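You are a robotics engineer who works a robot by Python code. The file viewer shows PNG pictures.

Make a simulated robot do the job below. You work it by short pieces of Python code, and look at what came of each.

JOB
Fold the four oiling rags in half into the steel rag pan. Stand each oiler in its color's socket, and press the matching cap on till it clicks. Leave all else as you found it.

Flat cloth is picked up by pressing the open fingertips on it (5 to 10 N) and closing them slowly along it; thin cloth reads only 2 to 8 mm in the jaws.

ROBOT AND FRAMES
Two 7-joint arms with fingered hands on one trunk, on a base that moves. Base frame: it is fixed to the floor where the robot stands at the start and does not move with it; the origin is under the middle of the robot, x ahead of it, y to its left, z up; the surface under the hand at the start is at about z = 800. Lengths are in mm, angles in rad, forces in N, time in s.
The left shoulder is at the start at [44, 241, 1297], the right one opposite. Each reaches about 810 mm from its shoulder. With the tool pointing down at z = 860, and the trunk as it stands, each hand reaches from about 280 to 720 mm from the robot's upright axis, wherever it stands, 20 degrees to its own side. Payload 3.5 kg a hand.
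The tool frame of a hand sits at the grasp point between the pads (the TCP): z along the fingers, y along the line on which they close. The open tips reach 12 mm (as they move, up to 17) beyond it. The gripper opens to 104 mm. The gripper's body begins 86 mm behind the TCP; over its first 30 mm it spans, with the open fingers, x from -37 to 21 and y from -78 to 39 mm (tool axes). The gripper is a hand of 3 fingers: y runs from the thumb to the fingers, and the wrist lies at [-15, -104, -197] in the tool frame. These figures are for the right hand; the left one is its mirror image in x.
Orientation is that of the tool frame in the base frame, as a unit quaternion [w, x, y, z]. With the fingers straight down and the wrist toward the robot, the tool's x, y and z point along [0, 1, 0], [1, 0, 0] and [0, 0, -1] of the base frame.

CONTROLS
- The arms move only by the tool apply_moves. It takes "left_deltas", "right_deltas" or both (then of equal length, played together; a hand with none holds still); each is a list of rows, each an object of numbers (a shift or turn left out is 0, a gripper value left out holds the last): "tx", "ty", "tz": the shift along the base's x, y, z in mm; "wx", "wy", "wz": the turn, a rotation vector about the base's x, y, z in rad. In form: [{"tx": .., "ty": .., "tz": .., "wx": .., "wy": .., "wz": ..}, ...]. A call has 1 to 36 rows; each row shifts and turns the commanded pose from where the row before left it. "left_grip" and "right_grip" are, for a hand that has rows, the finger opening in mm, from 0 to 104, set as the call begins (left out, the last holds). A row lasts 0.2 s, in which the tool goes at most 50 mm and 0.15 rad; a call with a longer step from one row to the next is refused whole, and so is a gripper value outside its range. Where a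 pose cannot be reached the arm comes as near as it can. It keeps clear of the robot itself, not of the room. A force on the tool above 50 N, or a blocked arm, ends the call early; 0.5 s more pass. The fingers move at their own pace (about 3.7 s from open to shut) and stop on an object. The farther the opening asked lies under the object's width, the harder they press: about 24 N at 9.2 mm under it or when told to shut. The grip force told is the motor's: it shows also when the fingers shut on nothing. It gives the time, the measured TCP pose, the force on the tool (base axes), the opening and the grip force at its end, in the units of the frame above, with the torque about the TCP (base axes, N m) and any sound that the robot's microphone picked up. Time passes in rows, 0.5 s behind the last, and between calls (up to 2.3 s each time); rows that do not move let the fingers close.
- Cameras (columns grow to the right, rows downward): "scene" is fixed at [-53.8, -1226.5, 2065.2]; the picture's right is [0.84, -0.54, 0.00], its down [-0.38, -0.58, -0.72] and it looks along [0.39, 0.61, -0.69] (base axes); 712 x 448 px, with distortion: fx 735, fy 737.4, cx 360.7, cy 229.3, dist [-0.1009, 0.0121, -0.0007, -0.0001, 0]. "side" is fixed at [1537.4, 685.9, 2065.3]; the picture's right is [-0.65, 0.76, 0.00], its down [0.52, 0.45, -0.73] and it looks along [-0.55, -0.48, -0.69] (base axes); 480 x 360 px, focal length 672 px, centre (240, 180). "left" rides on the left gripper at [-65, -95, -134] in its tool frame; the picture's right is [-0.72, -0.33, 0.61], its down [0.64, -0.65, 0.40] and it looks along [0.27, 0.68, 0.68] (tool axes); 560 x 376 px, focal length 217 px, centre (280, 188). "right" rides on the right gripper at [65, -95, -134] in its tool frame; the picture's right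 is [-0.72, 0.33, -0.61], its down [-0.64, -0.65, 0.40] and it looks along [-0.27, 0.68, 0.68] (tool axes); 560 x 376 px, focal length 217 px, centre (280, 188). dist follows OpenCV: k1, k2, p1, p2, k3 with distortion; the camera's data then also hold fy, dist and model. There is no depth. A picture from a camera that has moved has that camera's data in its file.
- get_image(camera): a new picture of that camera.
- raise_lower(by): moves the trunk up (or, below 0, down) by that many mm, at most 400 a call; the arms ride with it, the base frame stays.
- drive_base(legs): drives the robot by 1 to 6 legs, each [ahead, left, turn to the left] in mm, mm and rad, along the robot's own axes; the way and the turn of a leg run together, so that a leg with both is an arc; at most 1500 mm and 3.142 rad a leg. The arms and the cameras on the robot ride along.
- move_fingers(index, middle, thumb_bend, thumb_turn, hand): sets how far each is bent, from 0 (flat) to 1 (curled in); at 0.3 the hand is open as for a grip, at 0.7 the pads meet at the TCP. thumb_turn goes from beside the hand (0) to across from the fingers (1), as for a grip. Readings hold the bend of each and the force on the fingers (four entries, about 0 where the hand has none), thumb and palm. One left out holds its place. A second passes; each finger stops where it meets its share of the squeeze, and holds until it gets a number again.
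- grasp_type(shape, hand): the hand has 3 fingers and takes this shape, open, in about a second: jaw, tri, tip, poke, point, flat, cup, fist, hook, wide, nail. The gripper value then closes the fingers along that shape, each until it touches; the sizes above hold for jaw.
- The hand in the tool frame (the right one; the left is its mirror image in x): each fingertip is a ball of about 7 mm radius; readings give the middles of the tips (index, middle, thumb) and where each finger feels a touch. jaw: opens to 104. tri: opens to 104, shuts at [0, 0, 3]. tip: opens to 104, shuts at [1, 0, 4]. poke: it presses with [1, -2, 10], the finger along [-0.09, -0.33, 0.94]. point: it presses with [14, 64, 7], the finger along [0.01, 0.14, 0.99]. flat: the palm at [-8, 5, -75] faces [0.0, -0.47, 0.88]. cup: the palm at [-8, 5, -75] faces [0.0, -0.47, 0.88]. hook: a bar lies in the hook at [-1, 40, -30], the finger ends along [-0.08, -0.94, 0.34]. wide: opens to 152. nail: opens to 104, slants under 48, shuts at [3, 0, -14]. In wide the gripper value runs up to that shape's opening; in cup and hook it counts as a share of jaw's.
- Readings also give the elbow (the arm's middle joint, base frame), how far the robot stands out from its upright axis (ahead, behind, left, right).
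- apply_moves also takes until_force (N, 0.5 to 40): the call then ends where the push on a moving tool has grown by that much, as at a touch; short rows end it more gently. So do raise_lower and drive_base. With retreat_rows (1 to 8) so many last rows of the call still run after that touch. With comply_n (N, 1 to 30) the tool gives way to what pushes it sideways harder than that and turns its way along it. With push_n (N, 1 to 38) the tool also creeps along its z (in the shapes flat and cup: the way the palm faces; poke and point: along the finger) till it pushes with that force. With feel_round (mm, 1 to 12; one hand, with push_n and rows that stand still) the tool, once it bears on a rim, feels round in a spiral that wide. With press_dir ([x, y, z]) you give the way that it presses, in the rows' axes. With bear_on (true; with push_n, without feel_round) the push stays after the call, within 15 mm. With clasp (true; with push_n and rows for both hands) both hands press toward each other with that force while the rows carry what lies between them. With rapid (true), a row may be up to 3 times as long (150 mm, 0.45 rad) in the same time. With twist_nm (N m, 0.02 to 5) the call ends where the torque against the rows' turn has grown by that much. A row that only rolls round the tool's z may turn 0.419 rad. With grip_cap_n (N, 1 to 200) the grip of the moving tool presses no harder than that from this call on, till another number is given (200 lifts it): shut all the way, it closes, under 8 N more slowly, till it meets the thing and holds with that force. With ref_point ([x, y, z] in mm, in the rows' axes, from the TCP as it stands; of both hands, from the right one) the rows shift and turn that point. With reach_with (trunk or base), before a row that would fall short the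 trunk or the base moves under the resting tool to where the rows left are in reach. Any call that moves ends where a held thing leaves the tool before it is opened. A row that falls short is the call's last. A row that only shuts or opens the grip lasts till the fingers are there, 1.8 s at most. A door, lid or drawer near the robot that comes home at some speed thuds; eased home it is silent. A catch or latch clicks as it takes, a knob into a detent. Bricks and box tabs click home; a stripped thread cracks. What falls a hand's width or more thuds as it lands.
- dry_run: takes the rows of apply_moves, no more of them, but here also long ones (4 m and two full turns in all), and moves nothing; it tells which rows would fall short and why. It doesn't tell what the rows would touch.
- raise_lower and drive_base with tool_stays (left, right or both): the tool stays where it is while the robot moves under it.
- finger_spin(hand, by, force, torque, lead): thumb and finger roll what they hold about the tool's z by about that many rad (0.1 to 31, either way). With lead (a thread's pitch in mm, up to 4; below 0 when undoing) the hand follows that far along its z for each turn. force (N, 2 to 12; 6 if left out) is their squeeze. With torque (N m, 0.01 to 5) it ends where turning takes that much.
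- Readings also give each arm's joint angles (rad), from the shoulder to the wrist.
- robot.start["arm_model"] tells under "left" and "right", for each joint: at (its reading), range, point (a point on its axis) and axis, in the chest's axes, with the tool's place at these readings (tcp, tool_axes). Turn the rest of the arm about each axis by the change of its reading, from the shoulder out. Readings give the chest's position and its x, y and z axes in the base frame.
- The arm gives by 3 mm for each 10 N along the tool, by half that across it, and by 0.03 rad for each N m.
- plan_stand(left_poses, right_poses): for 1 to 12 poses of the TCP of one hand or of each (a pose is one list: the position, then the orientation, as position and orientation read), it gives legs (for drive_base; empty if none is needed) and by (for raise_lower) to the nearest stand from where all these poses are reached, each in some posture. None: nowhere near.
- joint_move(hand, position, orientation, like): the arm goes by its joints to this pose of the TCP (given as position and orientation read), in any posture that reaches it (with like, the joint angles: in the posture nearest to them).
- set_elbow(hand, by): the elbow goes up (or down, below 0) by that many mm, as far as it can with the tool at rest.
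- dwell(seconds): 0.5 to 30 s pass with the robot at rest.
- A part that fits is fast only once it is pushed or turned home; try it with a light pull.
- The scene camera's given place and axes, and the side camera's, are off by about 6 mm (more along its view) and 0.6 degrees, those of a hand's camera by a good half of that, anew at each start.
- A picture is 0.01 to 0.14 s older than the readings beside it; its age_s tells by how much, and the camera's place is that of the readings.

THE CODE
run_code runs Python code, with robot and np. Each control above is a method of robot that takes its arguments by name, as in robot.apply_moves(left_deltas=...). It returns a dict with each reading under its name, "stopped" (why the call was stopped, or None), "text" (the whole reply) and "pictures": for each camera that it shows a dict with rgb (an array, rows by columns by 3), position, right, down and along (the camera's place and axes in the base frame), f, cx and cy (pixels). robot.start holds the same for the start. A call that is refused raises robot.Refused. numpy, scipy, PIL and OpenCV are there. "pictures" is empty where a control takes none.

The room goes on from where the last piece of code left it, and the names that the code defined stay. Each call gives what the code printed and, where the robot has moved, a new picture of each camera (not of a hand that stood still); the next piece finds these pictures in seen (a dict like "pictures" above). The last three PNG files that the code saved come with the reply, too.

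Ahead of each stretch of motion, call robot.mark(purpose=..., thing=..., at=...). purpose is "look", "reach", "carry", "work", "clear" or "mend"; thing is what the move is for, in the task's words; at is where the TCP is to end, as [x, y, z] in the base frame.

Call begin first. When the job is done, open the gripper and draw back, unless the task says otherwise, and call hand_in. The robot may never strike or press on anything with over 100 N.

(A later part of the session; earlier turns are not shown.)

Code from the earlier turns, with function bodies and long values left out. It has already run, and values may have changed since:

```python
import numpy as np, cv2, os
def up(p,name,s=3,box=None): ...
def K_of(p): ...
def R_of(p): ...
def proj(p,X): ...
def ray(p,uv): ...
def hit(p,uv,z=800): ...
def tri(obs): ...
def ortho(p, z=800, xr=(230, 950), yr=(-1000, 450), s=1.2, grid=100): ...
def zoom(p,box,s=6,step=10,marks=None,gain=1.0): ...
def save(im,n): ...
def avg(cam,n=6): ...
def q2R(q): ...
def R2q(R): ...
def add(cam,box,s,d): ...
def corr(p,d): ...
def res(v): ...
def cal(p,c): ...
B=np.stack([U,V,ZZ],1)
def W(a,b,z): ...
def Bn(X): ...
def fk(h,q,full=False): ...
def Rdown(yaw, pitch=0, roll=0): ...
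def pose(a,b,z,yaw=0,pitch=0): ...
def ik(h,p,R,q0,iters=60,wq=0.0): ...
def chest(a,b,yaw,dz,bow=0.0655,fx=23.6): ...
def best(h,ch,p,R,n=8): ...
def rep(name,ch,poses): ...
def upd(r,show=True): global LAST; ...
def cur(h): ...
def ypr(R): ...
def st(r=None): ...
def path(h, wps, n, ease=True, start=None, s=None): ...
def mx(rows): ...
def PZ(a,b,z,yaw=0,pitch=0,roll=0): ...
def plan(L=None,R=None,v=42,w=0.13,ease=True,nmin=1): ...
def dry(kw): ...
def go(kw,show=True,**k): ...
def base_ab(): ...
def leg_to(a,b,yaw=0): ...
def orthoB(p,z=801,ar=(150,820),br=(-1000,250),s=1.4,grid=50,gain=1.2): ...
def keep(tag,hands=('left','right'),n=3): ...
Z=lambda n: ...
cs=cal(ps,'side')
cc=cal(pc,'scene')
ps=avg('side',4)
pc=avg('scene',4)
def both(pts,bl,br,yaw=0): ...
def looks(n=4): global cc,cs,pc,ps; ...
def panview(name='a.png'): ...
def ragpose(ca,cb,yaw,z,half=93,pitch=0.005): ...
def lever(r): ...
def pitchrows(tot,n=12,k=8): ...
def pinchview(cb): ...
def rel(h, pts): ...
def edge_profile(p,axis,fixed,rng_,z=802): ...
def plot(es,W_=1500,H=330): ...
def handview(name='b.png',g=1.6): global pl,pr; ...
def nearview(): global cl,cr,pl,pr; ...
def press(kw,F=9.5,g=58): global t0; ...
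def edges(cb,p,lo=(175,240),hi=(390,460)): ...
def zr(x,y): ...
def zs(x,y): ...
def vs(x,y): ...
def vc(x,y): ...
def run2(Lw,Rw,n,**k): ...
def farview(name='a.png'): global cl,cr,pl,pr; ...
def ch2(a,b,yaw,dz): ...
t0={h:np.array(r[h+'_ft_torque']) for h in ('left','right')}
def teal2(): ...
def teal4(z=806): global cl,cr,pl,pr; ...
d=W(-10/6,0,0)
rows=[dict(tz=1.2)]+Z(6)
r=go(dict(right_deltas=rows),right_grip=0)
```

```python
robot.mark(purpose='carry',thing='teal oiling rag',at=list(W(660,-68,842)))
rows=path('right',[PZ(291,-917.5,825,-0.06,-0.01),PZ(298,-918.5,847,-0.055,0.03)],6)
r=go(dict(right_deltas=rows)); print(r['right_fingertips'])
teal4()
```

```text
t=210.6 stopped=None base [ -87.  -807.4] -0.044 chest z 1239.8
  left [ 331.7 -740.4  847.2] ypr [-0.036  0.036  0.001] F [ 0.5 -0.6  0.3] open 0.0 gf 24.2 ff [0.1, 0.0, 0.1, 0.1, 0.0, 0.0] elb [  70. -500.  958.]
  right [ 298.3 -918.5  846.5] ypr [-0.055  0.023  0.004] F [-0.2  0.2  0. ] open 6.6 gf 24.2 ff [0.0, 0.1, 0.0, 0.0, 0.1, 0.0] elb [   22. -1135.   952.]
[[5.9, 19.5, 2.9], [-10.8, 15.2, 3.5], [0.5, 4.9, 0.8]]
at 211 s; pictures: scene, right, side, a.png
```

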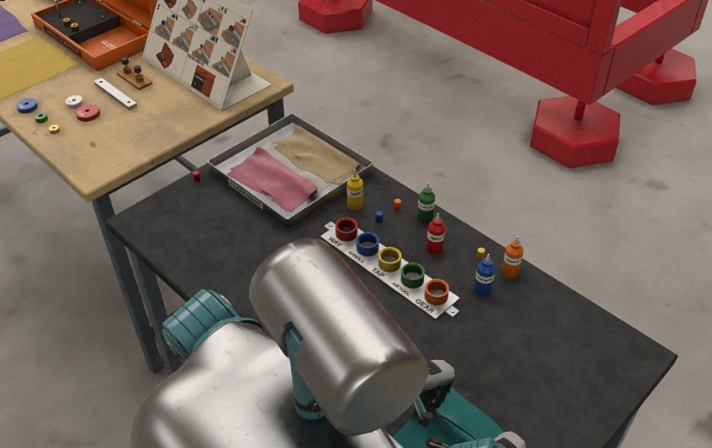

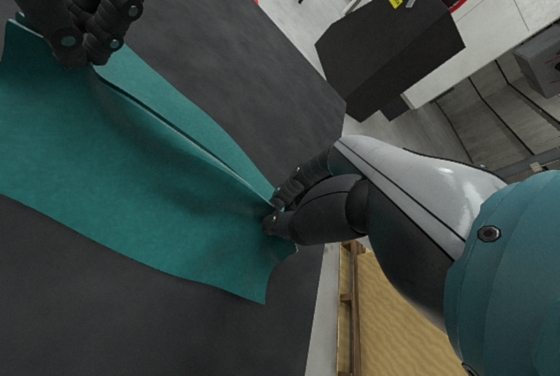

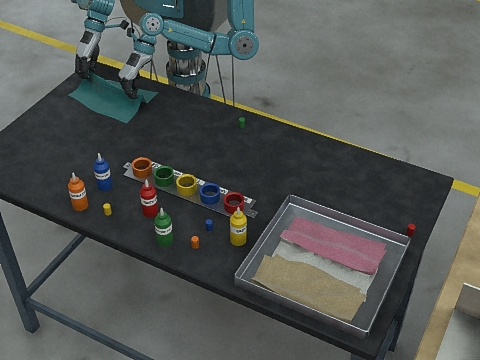

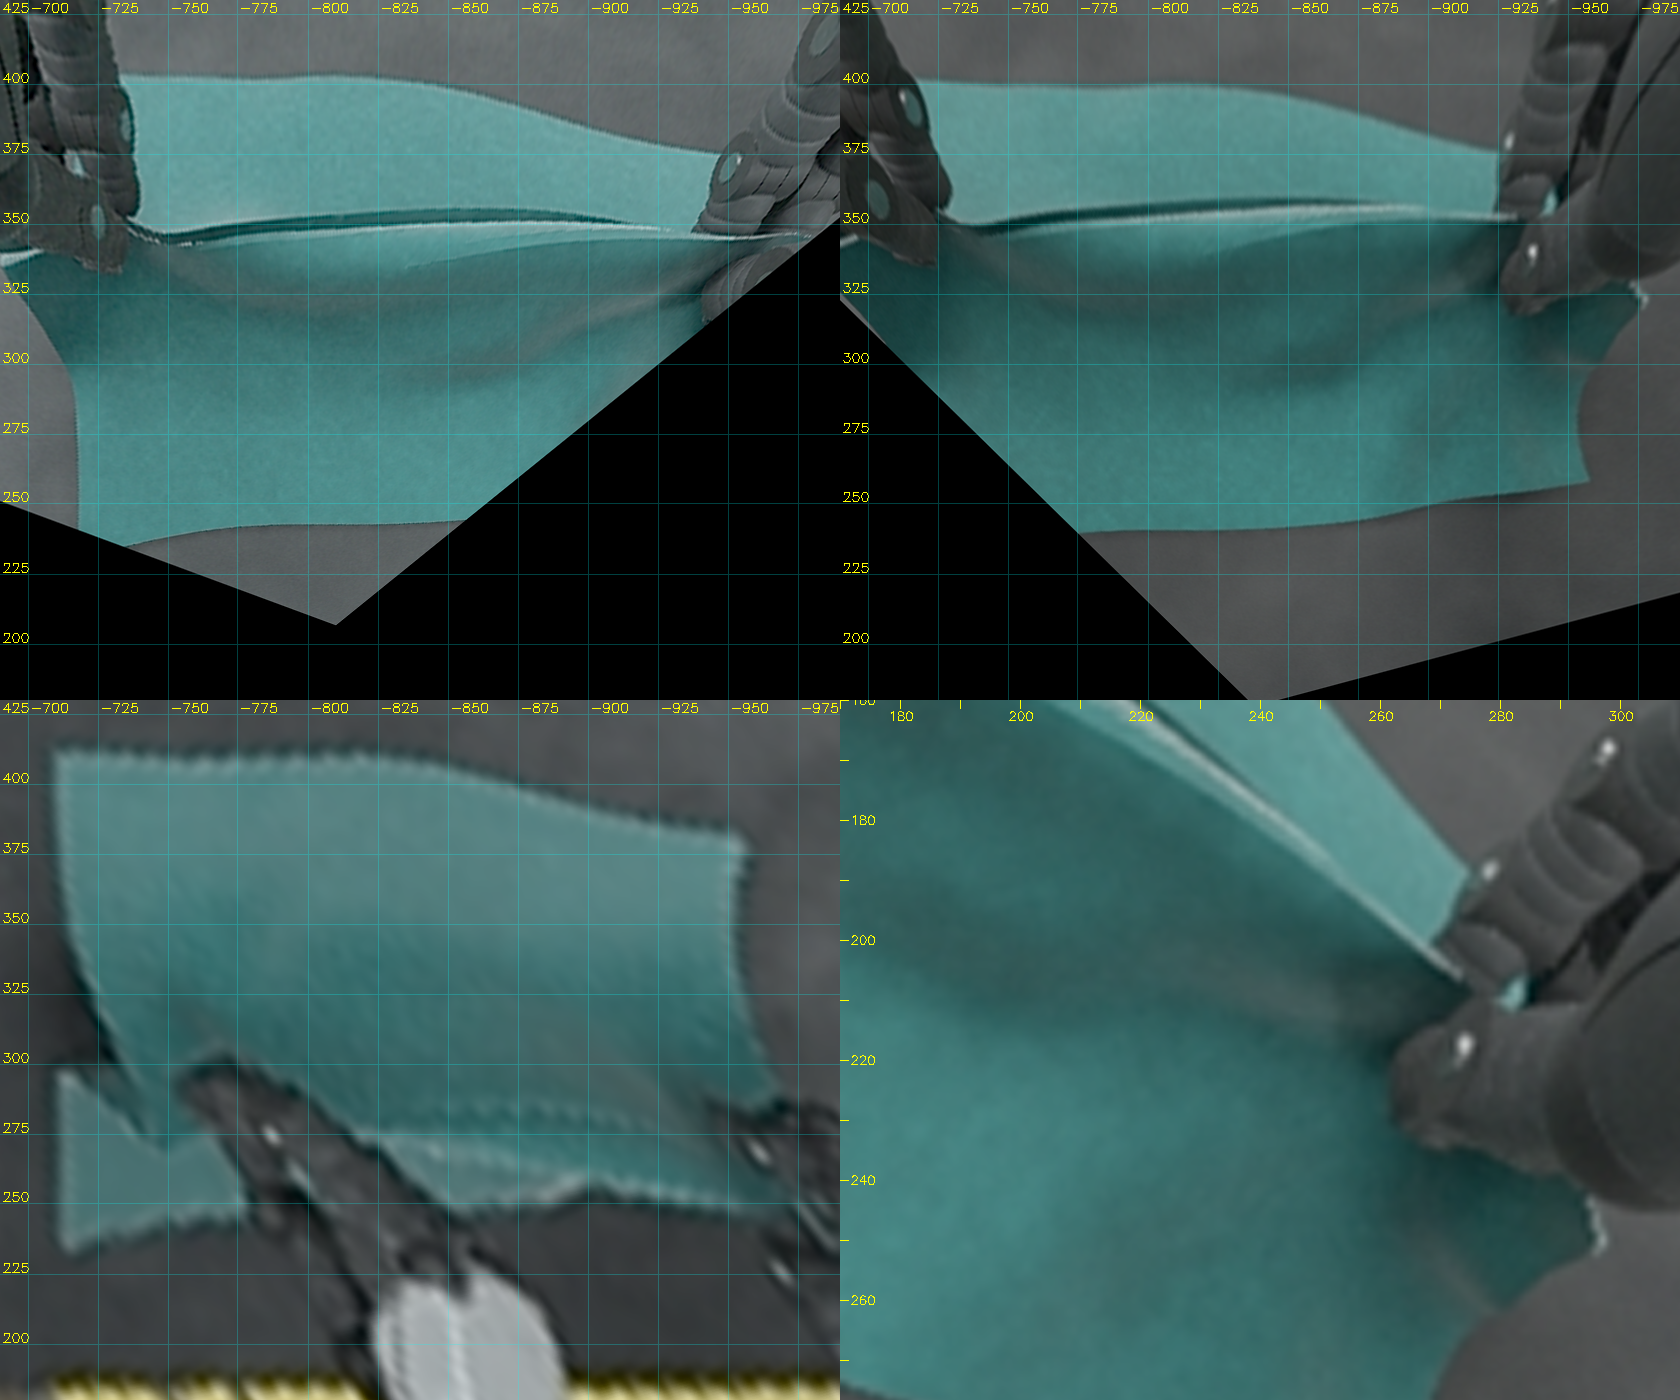

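```python
L=[PZ(334,-740.5,880,-0.04,0.06),PZ(352,-741,935,-0.04,0.12),PZ(420,-744,980,-0.04,0.2)]
R=[PZ(303,-919,880,-0.05,0.06),PZ(325,-921,935,-0.04,0.12),PZ(395,-924,980,-0.04,0.2)]
kw=plan(L=L,R=R,v=22); d=dry(kw)
if 'every row' in d['text']: r=go(kw); print(r['left_fingertips'],r['right_fingertips'])
looks(6); pl=avg('left',3);pr=avg('right',3)
save(np.vstack([np.hstack([zoom(ps,(10,10,160,140),6,gain=1.3),zoom(pc,(400,300,550,430),6,gain=1.3)]),np.hstack([zoom(pr,(0,0,333.4,376),2.7,step=20,gain=1.4),zoom(pl,(226.6,0,560,376),2.7,step=20,gain=1.6)])[:,:1800]]),'a.png')
```

```text
DRY n=11: every row is in reach
left fingertips at the last pose, as now bent (base frame): [[574.0, -640.0, 977.0], [566.0, -624.0, 977.0], [561.0, -638.0, 975.0]]
right fingertips at the last pose, as now bent (base frame): [[605.0, -807.0, 981.0], [604.0, -824.0, 979.0], [591.0, -814.0, 980.0]]
t=213.3 stopped=None base [ -87.  -807.4] -0.044 chest z 1239.7
  left [ 420.2 -743.8  980.3] ypr [-0.042  0.202 -0.001] F [-0.  -1.5 -0.2] open 0.0 gf 24.0 ff [0.0, 0.0, 0.1, 0.0, 0.0, 0.0] elb [ 153. -529.  994.]
  right [ 395.2 -924.7  980.4] ypr [-0.04   0.207 -0.004] F [-0.1  1.   0.4] open 6.6 gf 24.2 ff [0.0, 0.1, 0.1, 0.0, 0.0, 0.0] elb [  117. -1112.   985.]
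[[-5.9, -0.4, 3.1], [11.0, -5.2, 2.0], [-2.3, -12.9, 1.8]] [[5.9, 19.5, 2.9], [-10.8, 15.2, 3.5], [0.5, 4.9, 0.8]]
at 214 s; pictures: scene, right, left, side, a.png
```

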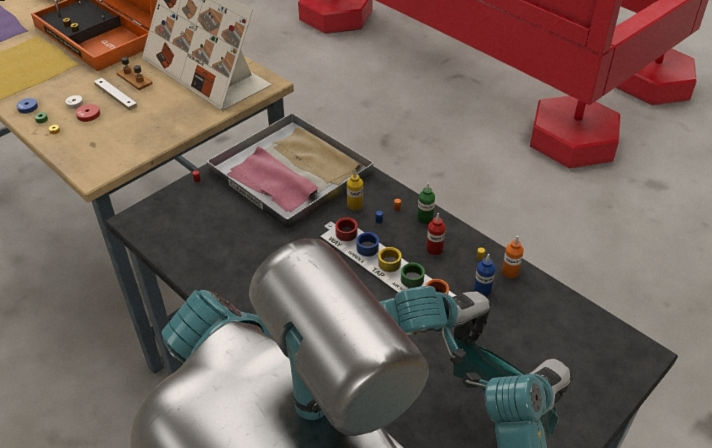

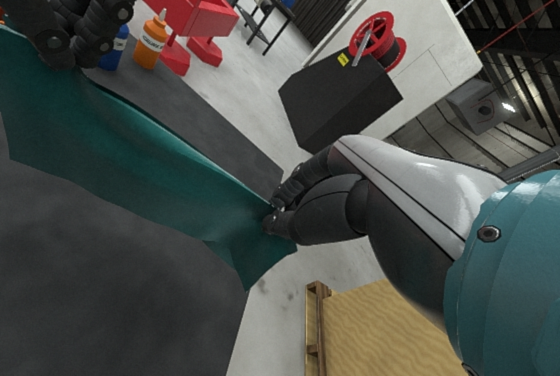

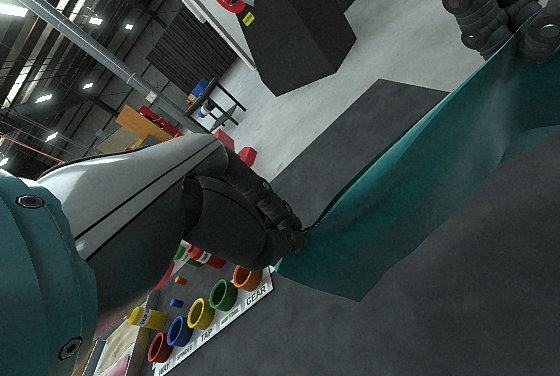

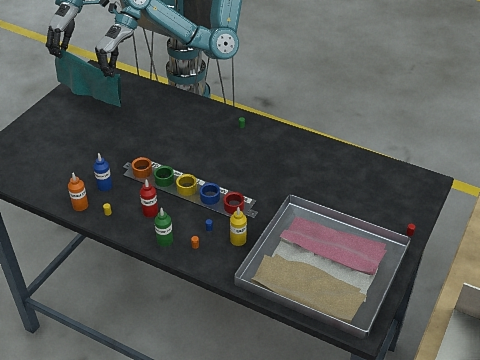

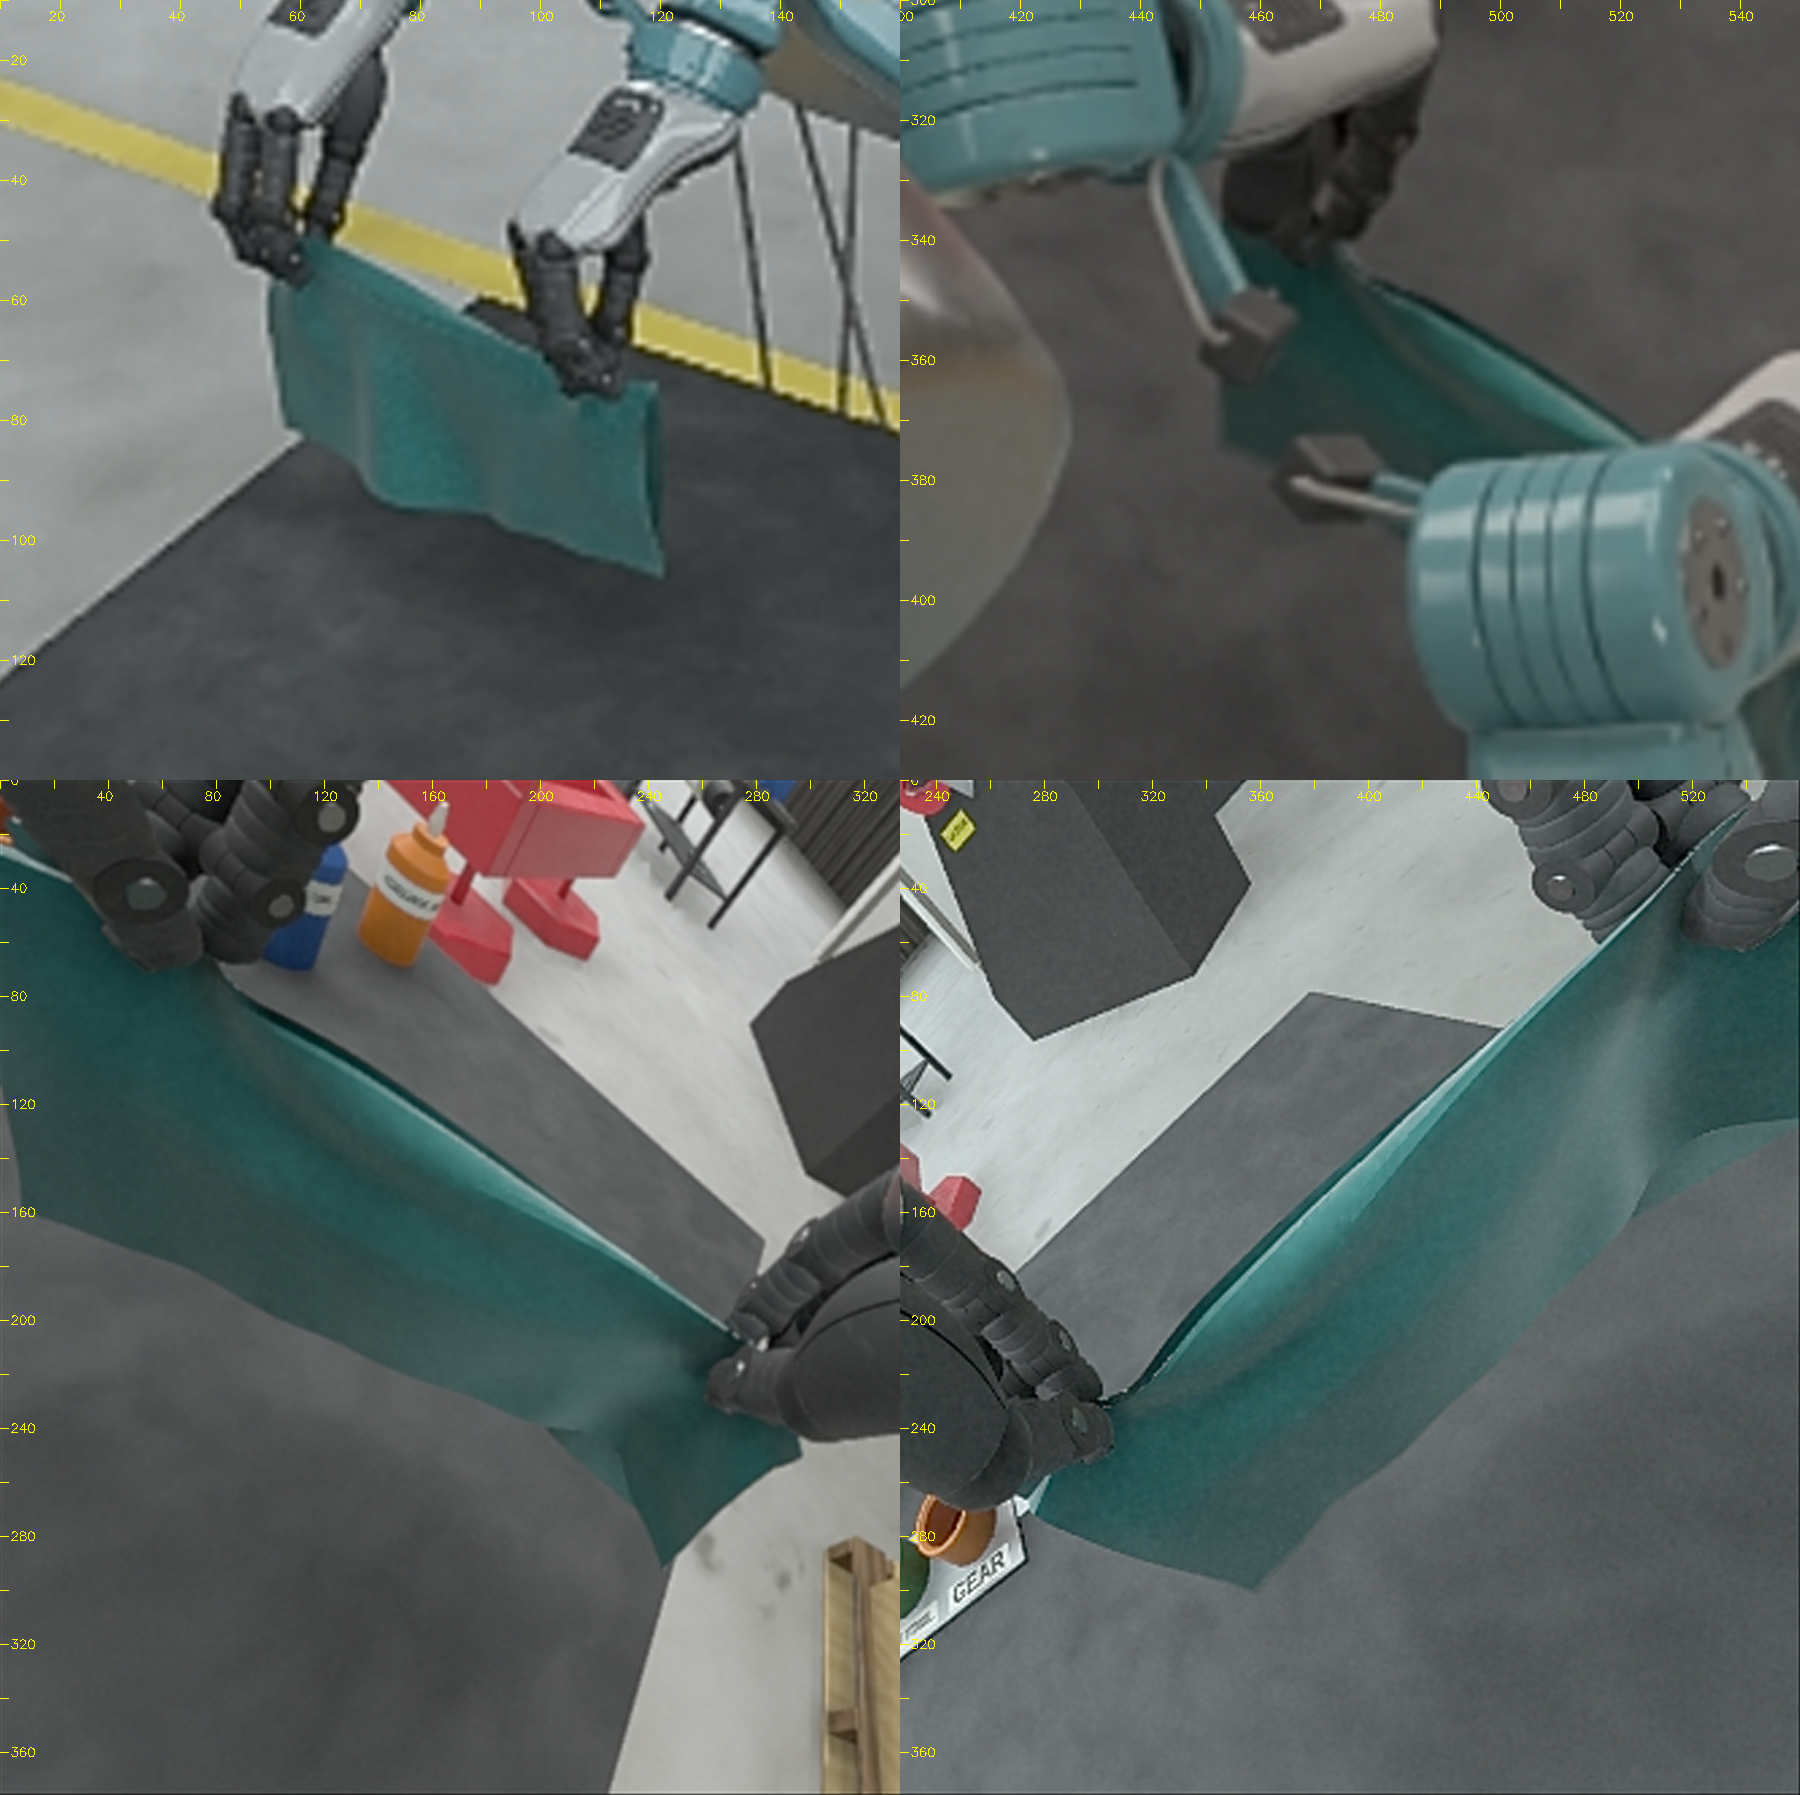

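```python
cl=cal(pl,'left');cr=cal(pr,'right')
def T(*a):
    x=tri([(p,(u+.5,v+.5)) for p,(u,v) in a]); return Bn(x[0]).round(1),np.round(x[1],1)
print('left near corner',T((cl,(358,299)),(cr,(8,160))), T((cl,(358,299)),(cr,(8,160)),(cs,(120,106))))
print('right corner',T((cr,(246,291)),(cs,(57.5,81))))
# vertical-plane views of the hanging rag
def vert(p,a0,br,zr,s=3.0,gain=1.6,yaw=0,b0=0):
    H=int((zr[1]-zr[0])*s);Wd=int((br[1]-br[0])*s)
    zs=zr[1]-(np.arange(H)+.5)/s; ys=br[1]-(np.arange(Wd)+.5)/s
    Zz,Y=np.meshgrid(zs,ys,indexing='ij')
    P=np.stack([a0-np.tan(yaw)*(Y.ravel()-b0),Y.ravel(),Zz.ravel()],1)@B.T
    uv=proj(p,P)-0.5
    src=(255*(np.asarray(p['rgb'],np.float32)/255)**(1/gain)).clip(0,255).astype(np.uint8)
    im=np.ascontiguousarray(cv2.remap(src,uv[:,0].reshape(H,Wd).astype(np.float32),uv[:,1].reshape(H,Wd).astype(np.float32),cv2.INTER_CUBIC))
    for z in range(int(np.ceil(zr[0]/20))*20,int(zr[1]),20):
        r=int((zr[1]-z)*s); cv2.line(im,(0,r),(25,r),(0,255,255),1); cv2.putText(im,str(z),(27,r+4),0,0.45,(255,255,0),1)
    for y in range(int(np.ceil(br[0]/25))*25,int(br[1]),25):
        c=int((br[1]-y)*s); cv2.line(im,(c,0),(c,12),(0,255,255),1); cv2.putText(im,str(y),(c-14,26),0,0.42,(255,255,0),1)
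    return im
ims=[vert(p,410,(-985,-690),(830,1010),yaw=-0.04,b0=-834) for p in (cl,cr,cs,cc)]
save(np.vstack([np.hstack(ims[:2]),np.hstack(ims[2:])]),'a.png')
```

```text
left near corner (array([ 400.5, -730.5,  855.9]), array([2.5, 2.5])) (array([ 401.1, -730.7,  855.2]), array([2.1, 3. , 1.1]))
right corner (array([ 398.7, -973.8,  867.1]), array([6.6, 6.6]))
at 214 s; pictures: a.png
```

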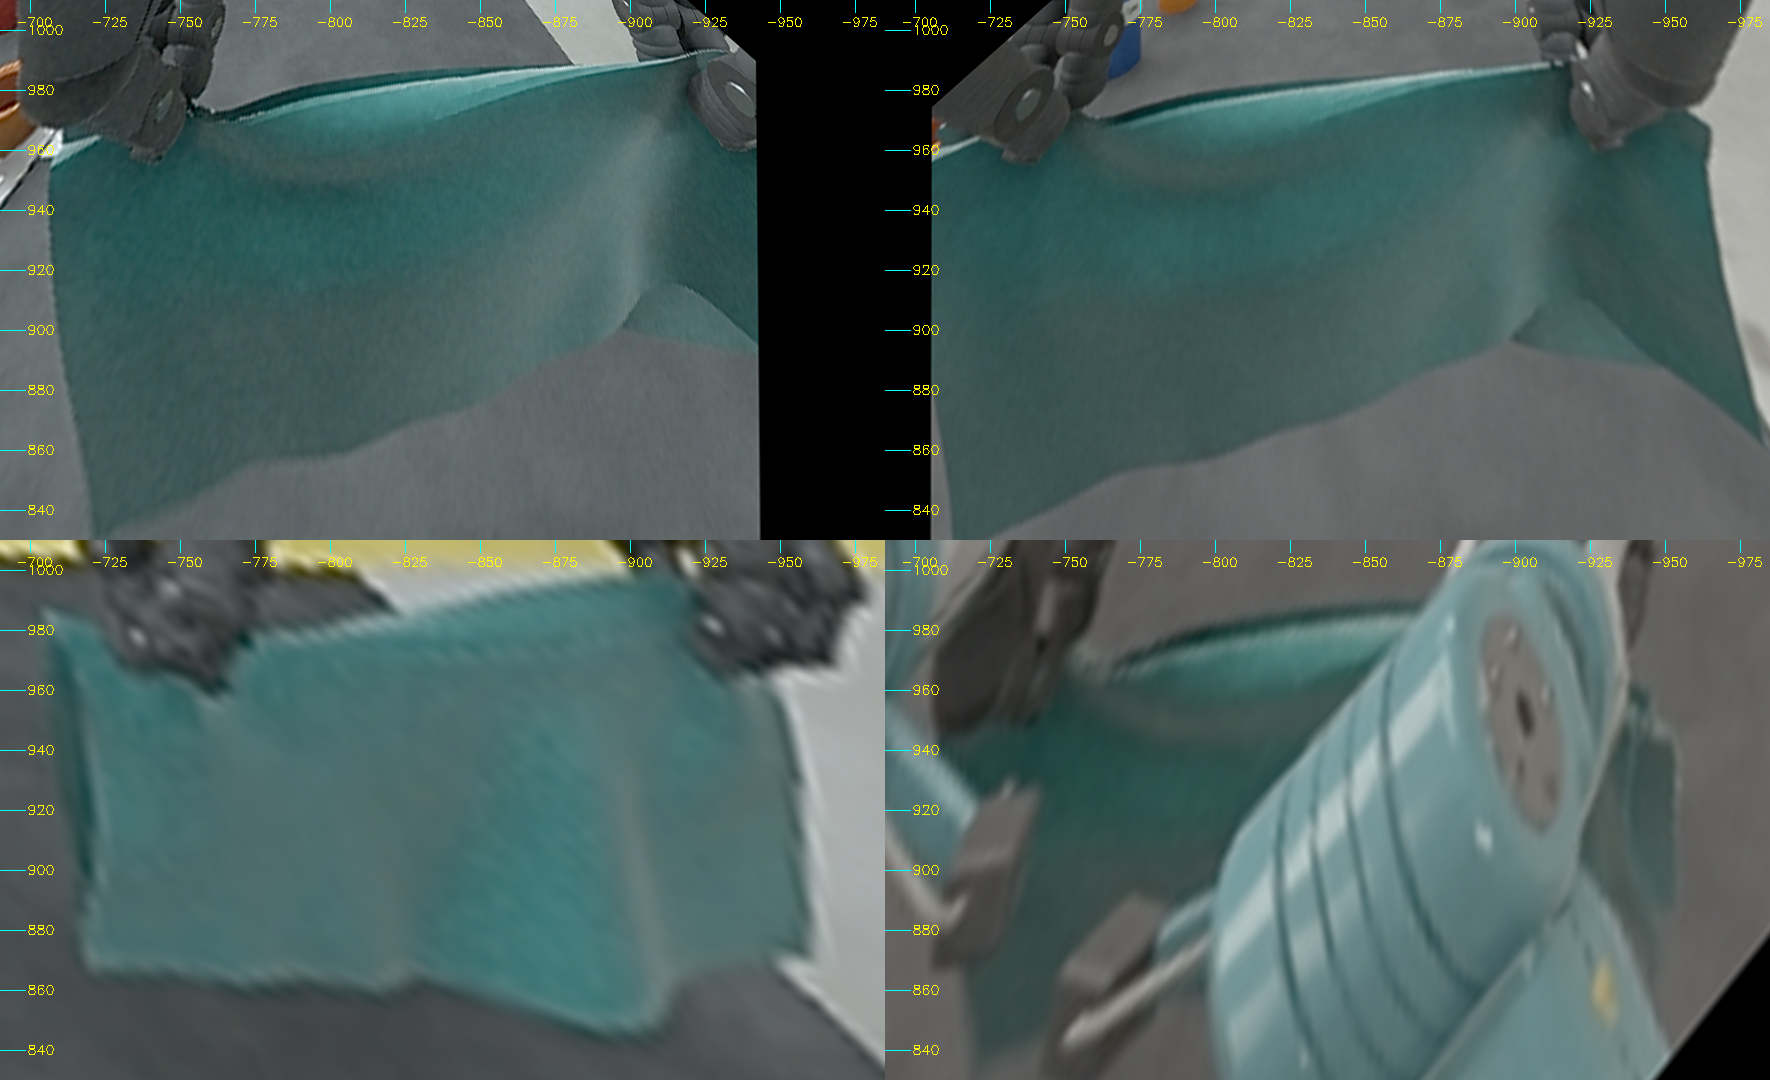

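```python
lg=leg_to(-12,-2,0.0); print(lg)
r=upd(robot.drive_base(legs=[lg]))
looks(6); pl=avg('left',3);pr=avg('right',3);cl=cal(pl,'left');cr=cal(pr,'right')
pL=Bn(cur('left')[0]);pR=Bn(cur('right')[0]); bm=(pL[1]+pR[1])/2
ims=[vert(p,pL[0]-10,(bm-150,bm+145),(830,1010),b0=bm) for p in (cl,cr,cs,cc)]
save(np.vstack([np.hstack(ims[:2]),np.hstack(ims[2:])]),'a.png')
```

```text
[57.17880827228408, 806.92454526266, 0.044283889256340886]
t=219.3 stopped=None base [-14.7  -9.9] 0.001 chest z 1239.7
  left [490.9  80.  980.1] ypr [-0.002  0.205  0.   ] F [ 0.2 -1.8 -0.6] open 0.0 gf 24.2 ff [0.0, 0.0, 0.0, 0.0, 0.0, 0.0] elb [215. 284. 994.]
  right [ 473.  -101.5  980. ] ypr [-0.001  0.208 -0.003] F [0.3 0.1 0.5] open 6.6 gf 23.3 ff [0.1, 0.0, 0.1, 0.0, 0.0, 0.0] elb [ 202. -300.  985.]
at 220 s; pictures: scene, right, left, side, a.png
```

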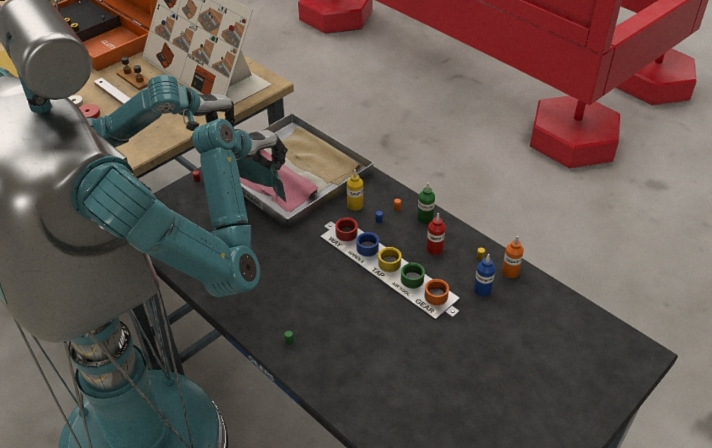

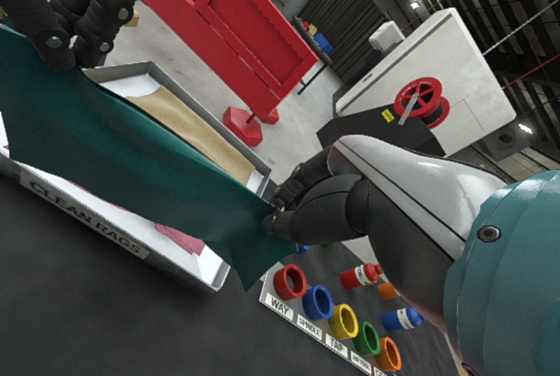

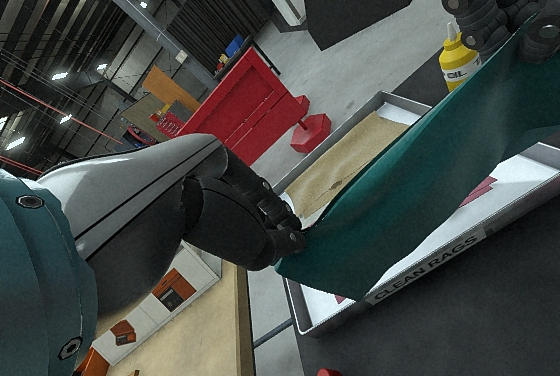

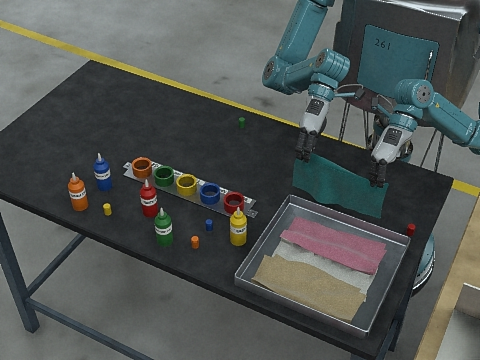

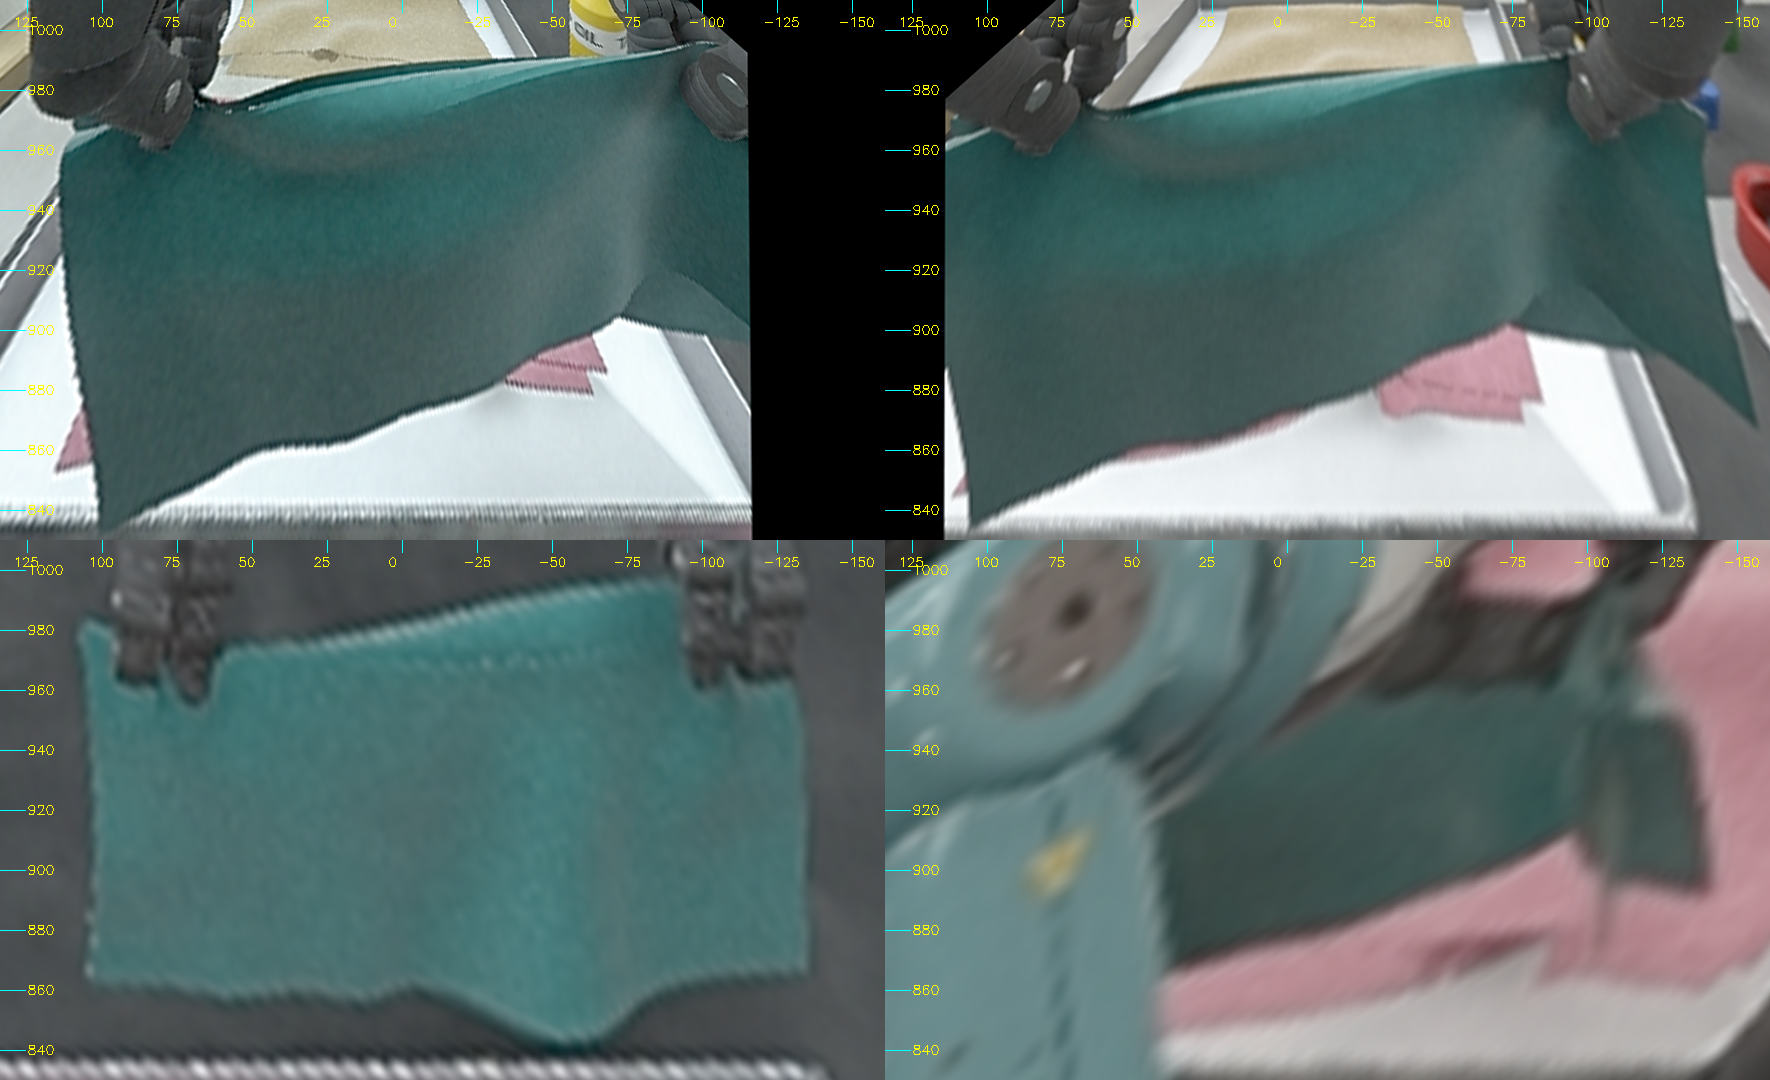

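```python
Lw=[PZ(510,112,966,0,0.17),PZ(533,120,945,0,0.13),PZ(558,120,932,0,0.11),PZ(583,120,920,0,0.09)]
Rw=[PZ(490,-68.5,962,0,0.17),PZ(510,-60.3,938,0,0.13),PZ(532,-60.1,923,0,0.11),PZ(554,-59.8,909,0,0.09)]
s=np.linspace(0,1,5)
dry(dict(left_deltas=path('left',Lw,12,s=s),right_deltas=path('right',Rw,12,s=s)))
r=run2(Lw,Rw,12)
def layview(ar=(490,690),z=812):
    global pl,pr,cl,cr
    pl=avg('left',4);pr=avg('right',4);cl=cal(pl,'left');cr=cal(pr,'right'); looks(6)
    top=np.hstack([orthoB(cl,z=z,ar=ar,br=(-150,200),s=2.5,gain=2.0,grid=25),orthoB(cr,z=z,ar=ar,br=(-150,200),s=2.5,gain=1.7,grid=25)])
    mid=np.hstack([zoom(pr,(0,80,330,376),2.65,step=20,gain=1.6),zoom(pl,(230,80,560,376),2.66,step=20,gain=2.0)])
    bot=np.hstack([zoom(ps,(265,195,400,275),7.5,gain=1.5),zoom(pc,(240,140,339,220),7.5,gain=1.5)][:2])[:,:1750] if False else None
    a=zoom(ps,(265,195,400,275),7.5,gain=1.5); b=zoom(pc,(235,140,334,220),7.5,gain=1.5)
    bot=np.hstack([a,b])[:,:1750]
    save(np.vstack([top[:,:1750],np.pad(mid,((0,0),(0,max(0,1750-mid.shape[1])),(0,0)))[:,:1750],bot]),'a.png')
try: layview()
except Exception as e: print(e)
```

```text
DRY n=12: every row is in reach
left fingertips at the last pose, as now bent (base frame): [[544.0, 238.0, 917.0], [536.0, 254.0, 918.0], [531.0, 239.0, 917.0]]
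right fingertips at the last pose, as now bent (base frame): [[571.0, 72.0, 908.0], [571.0, 55.0, 906.0], [557.0, 64.0, 908.0]]
[(np.float64(15.533881467827625), np.float64(0.016000000000000014)), (np.float64(16.05302695596233), np.float64(0.016000000000000014))]
t=222.9 stopped=None base [-14.7  -9.7] 0.001 chest z 1239.8
  left [583.3 119.9 920.3] ypr [-0.003  0.085 -0.001] F [ 0.2 -0.6 -0.3] open 0.0 gf 24.7 ff [0.1, 0.0, 0.0, 0.0, 0.0, 0.0] elb [ 244.  285. 1017.]
  right [553.4 -59.9 909. ] ypr [-0.004  0.093  0.006] F [0.1 0.4 0.3] open 6.6 gf 23.8 ff [0.0, 0.0, 0.0, 0.1, 0.1, 0.0] elb [ 247. -270. 1015.]
all the input array dimensions except for the concatenation axis must match exactly, but along dimension 0, the array at index 0 has size 784 and the array at index 1 has size 787
at 223 s; pictures: scene, right, left, side
```

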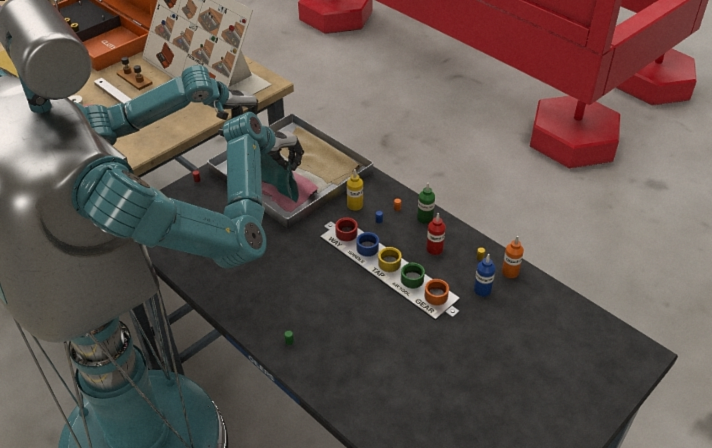

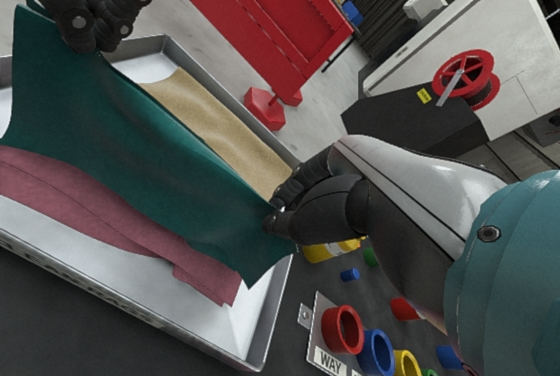

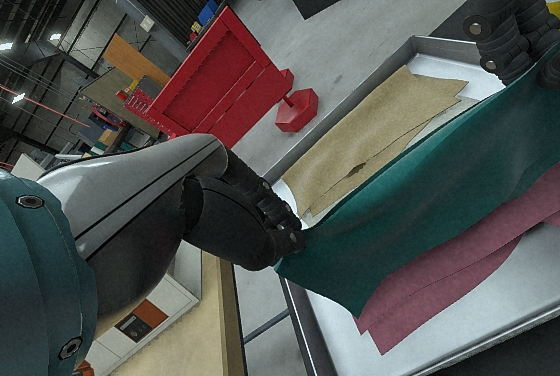

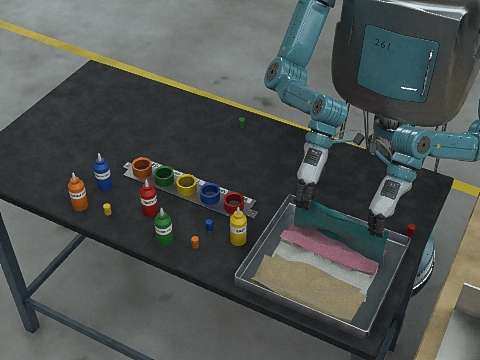

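```python
def hs(ims):
    H=max(i.shape[0] for i in ims); return np.hstack([np.pad(i,((0,H-i.shape[0]),(0,0),(0,0))) for i in ims])
def vs(ims):
    Wd=max(i.shape[1] for i in ims); return np.vstack([np.pad(i,((0,0),(0,Wd-i.shape[1]),(0,0))) for i in ims])
def layview(ar=(490,690),z=812):
    global pl,pr,cl,cr
    pl=avg('left',4);pr=avg('right',4);cl=cal(pl,'left');cr=cal(pr,'right'); looks(6)
    top=hs([orthoB(cl,z=z,ar=ar,br=(-150,200),s=2.5,gain=2.0,grid=25),orthoB(cr,z=z,ar=ar,br=(-150,200),s=2.5,gain=1.7,grid=25)])
    mid=hs([zoom(pr,(0,100,330,376),2.65,step=20,gain=1.7),zoom(pl,(230,100,560,376),2.65,step=20,gain=2.1)])
    bot=hs([zoom(ps,(265,195,400,275),7.5,gain=1.6),zoom(pc,(235,140,333,220),7.5,gain=1.7)])
    save(vs([top,mid,bot]),'a.png')
layview()
```

```text
at 223 s; pictures: a.png
```

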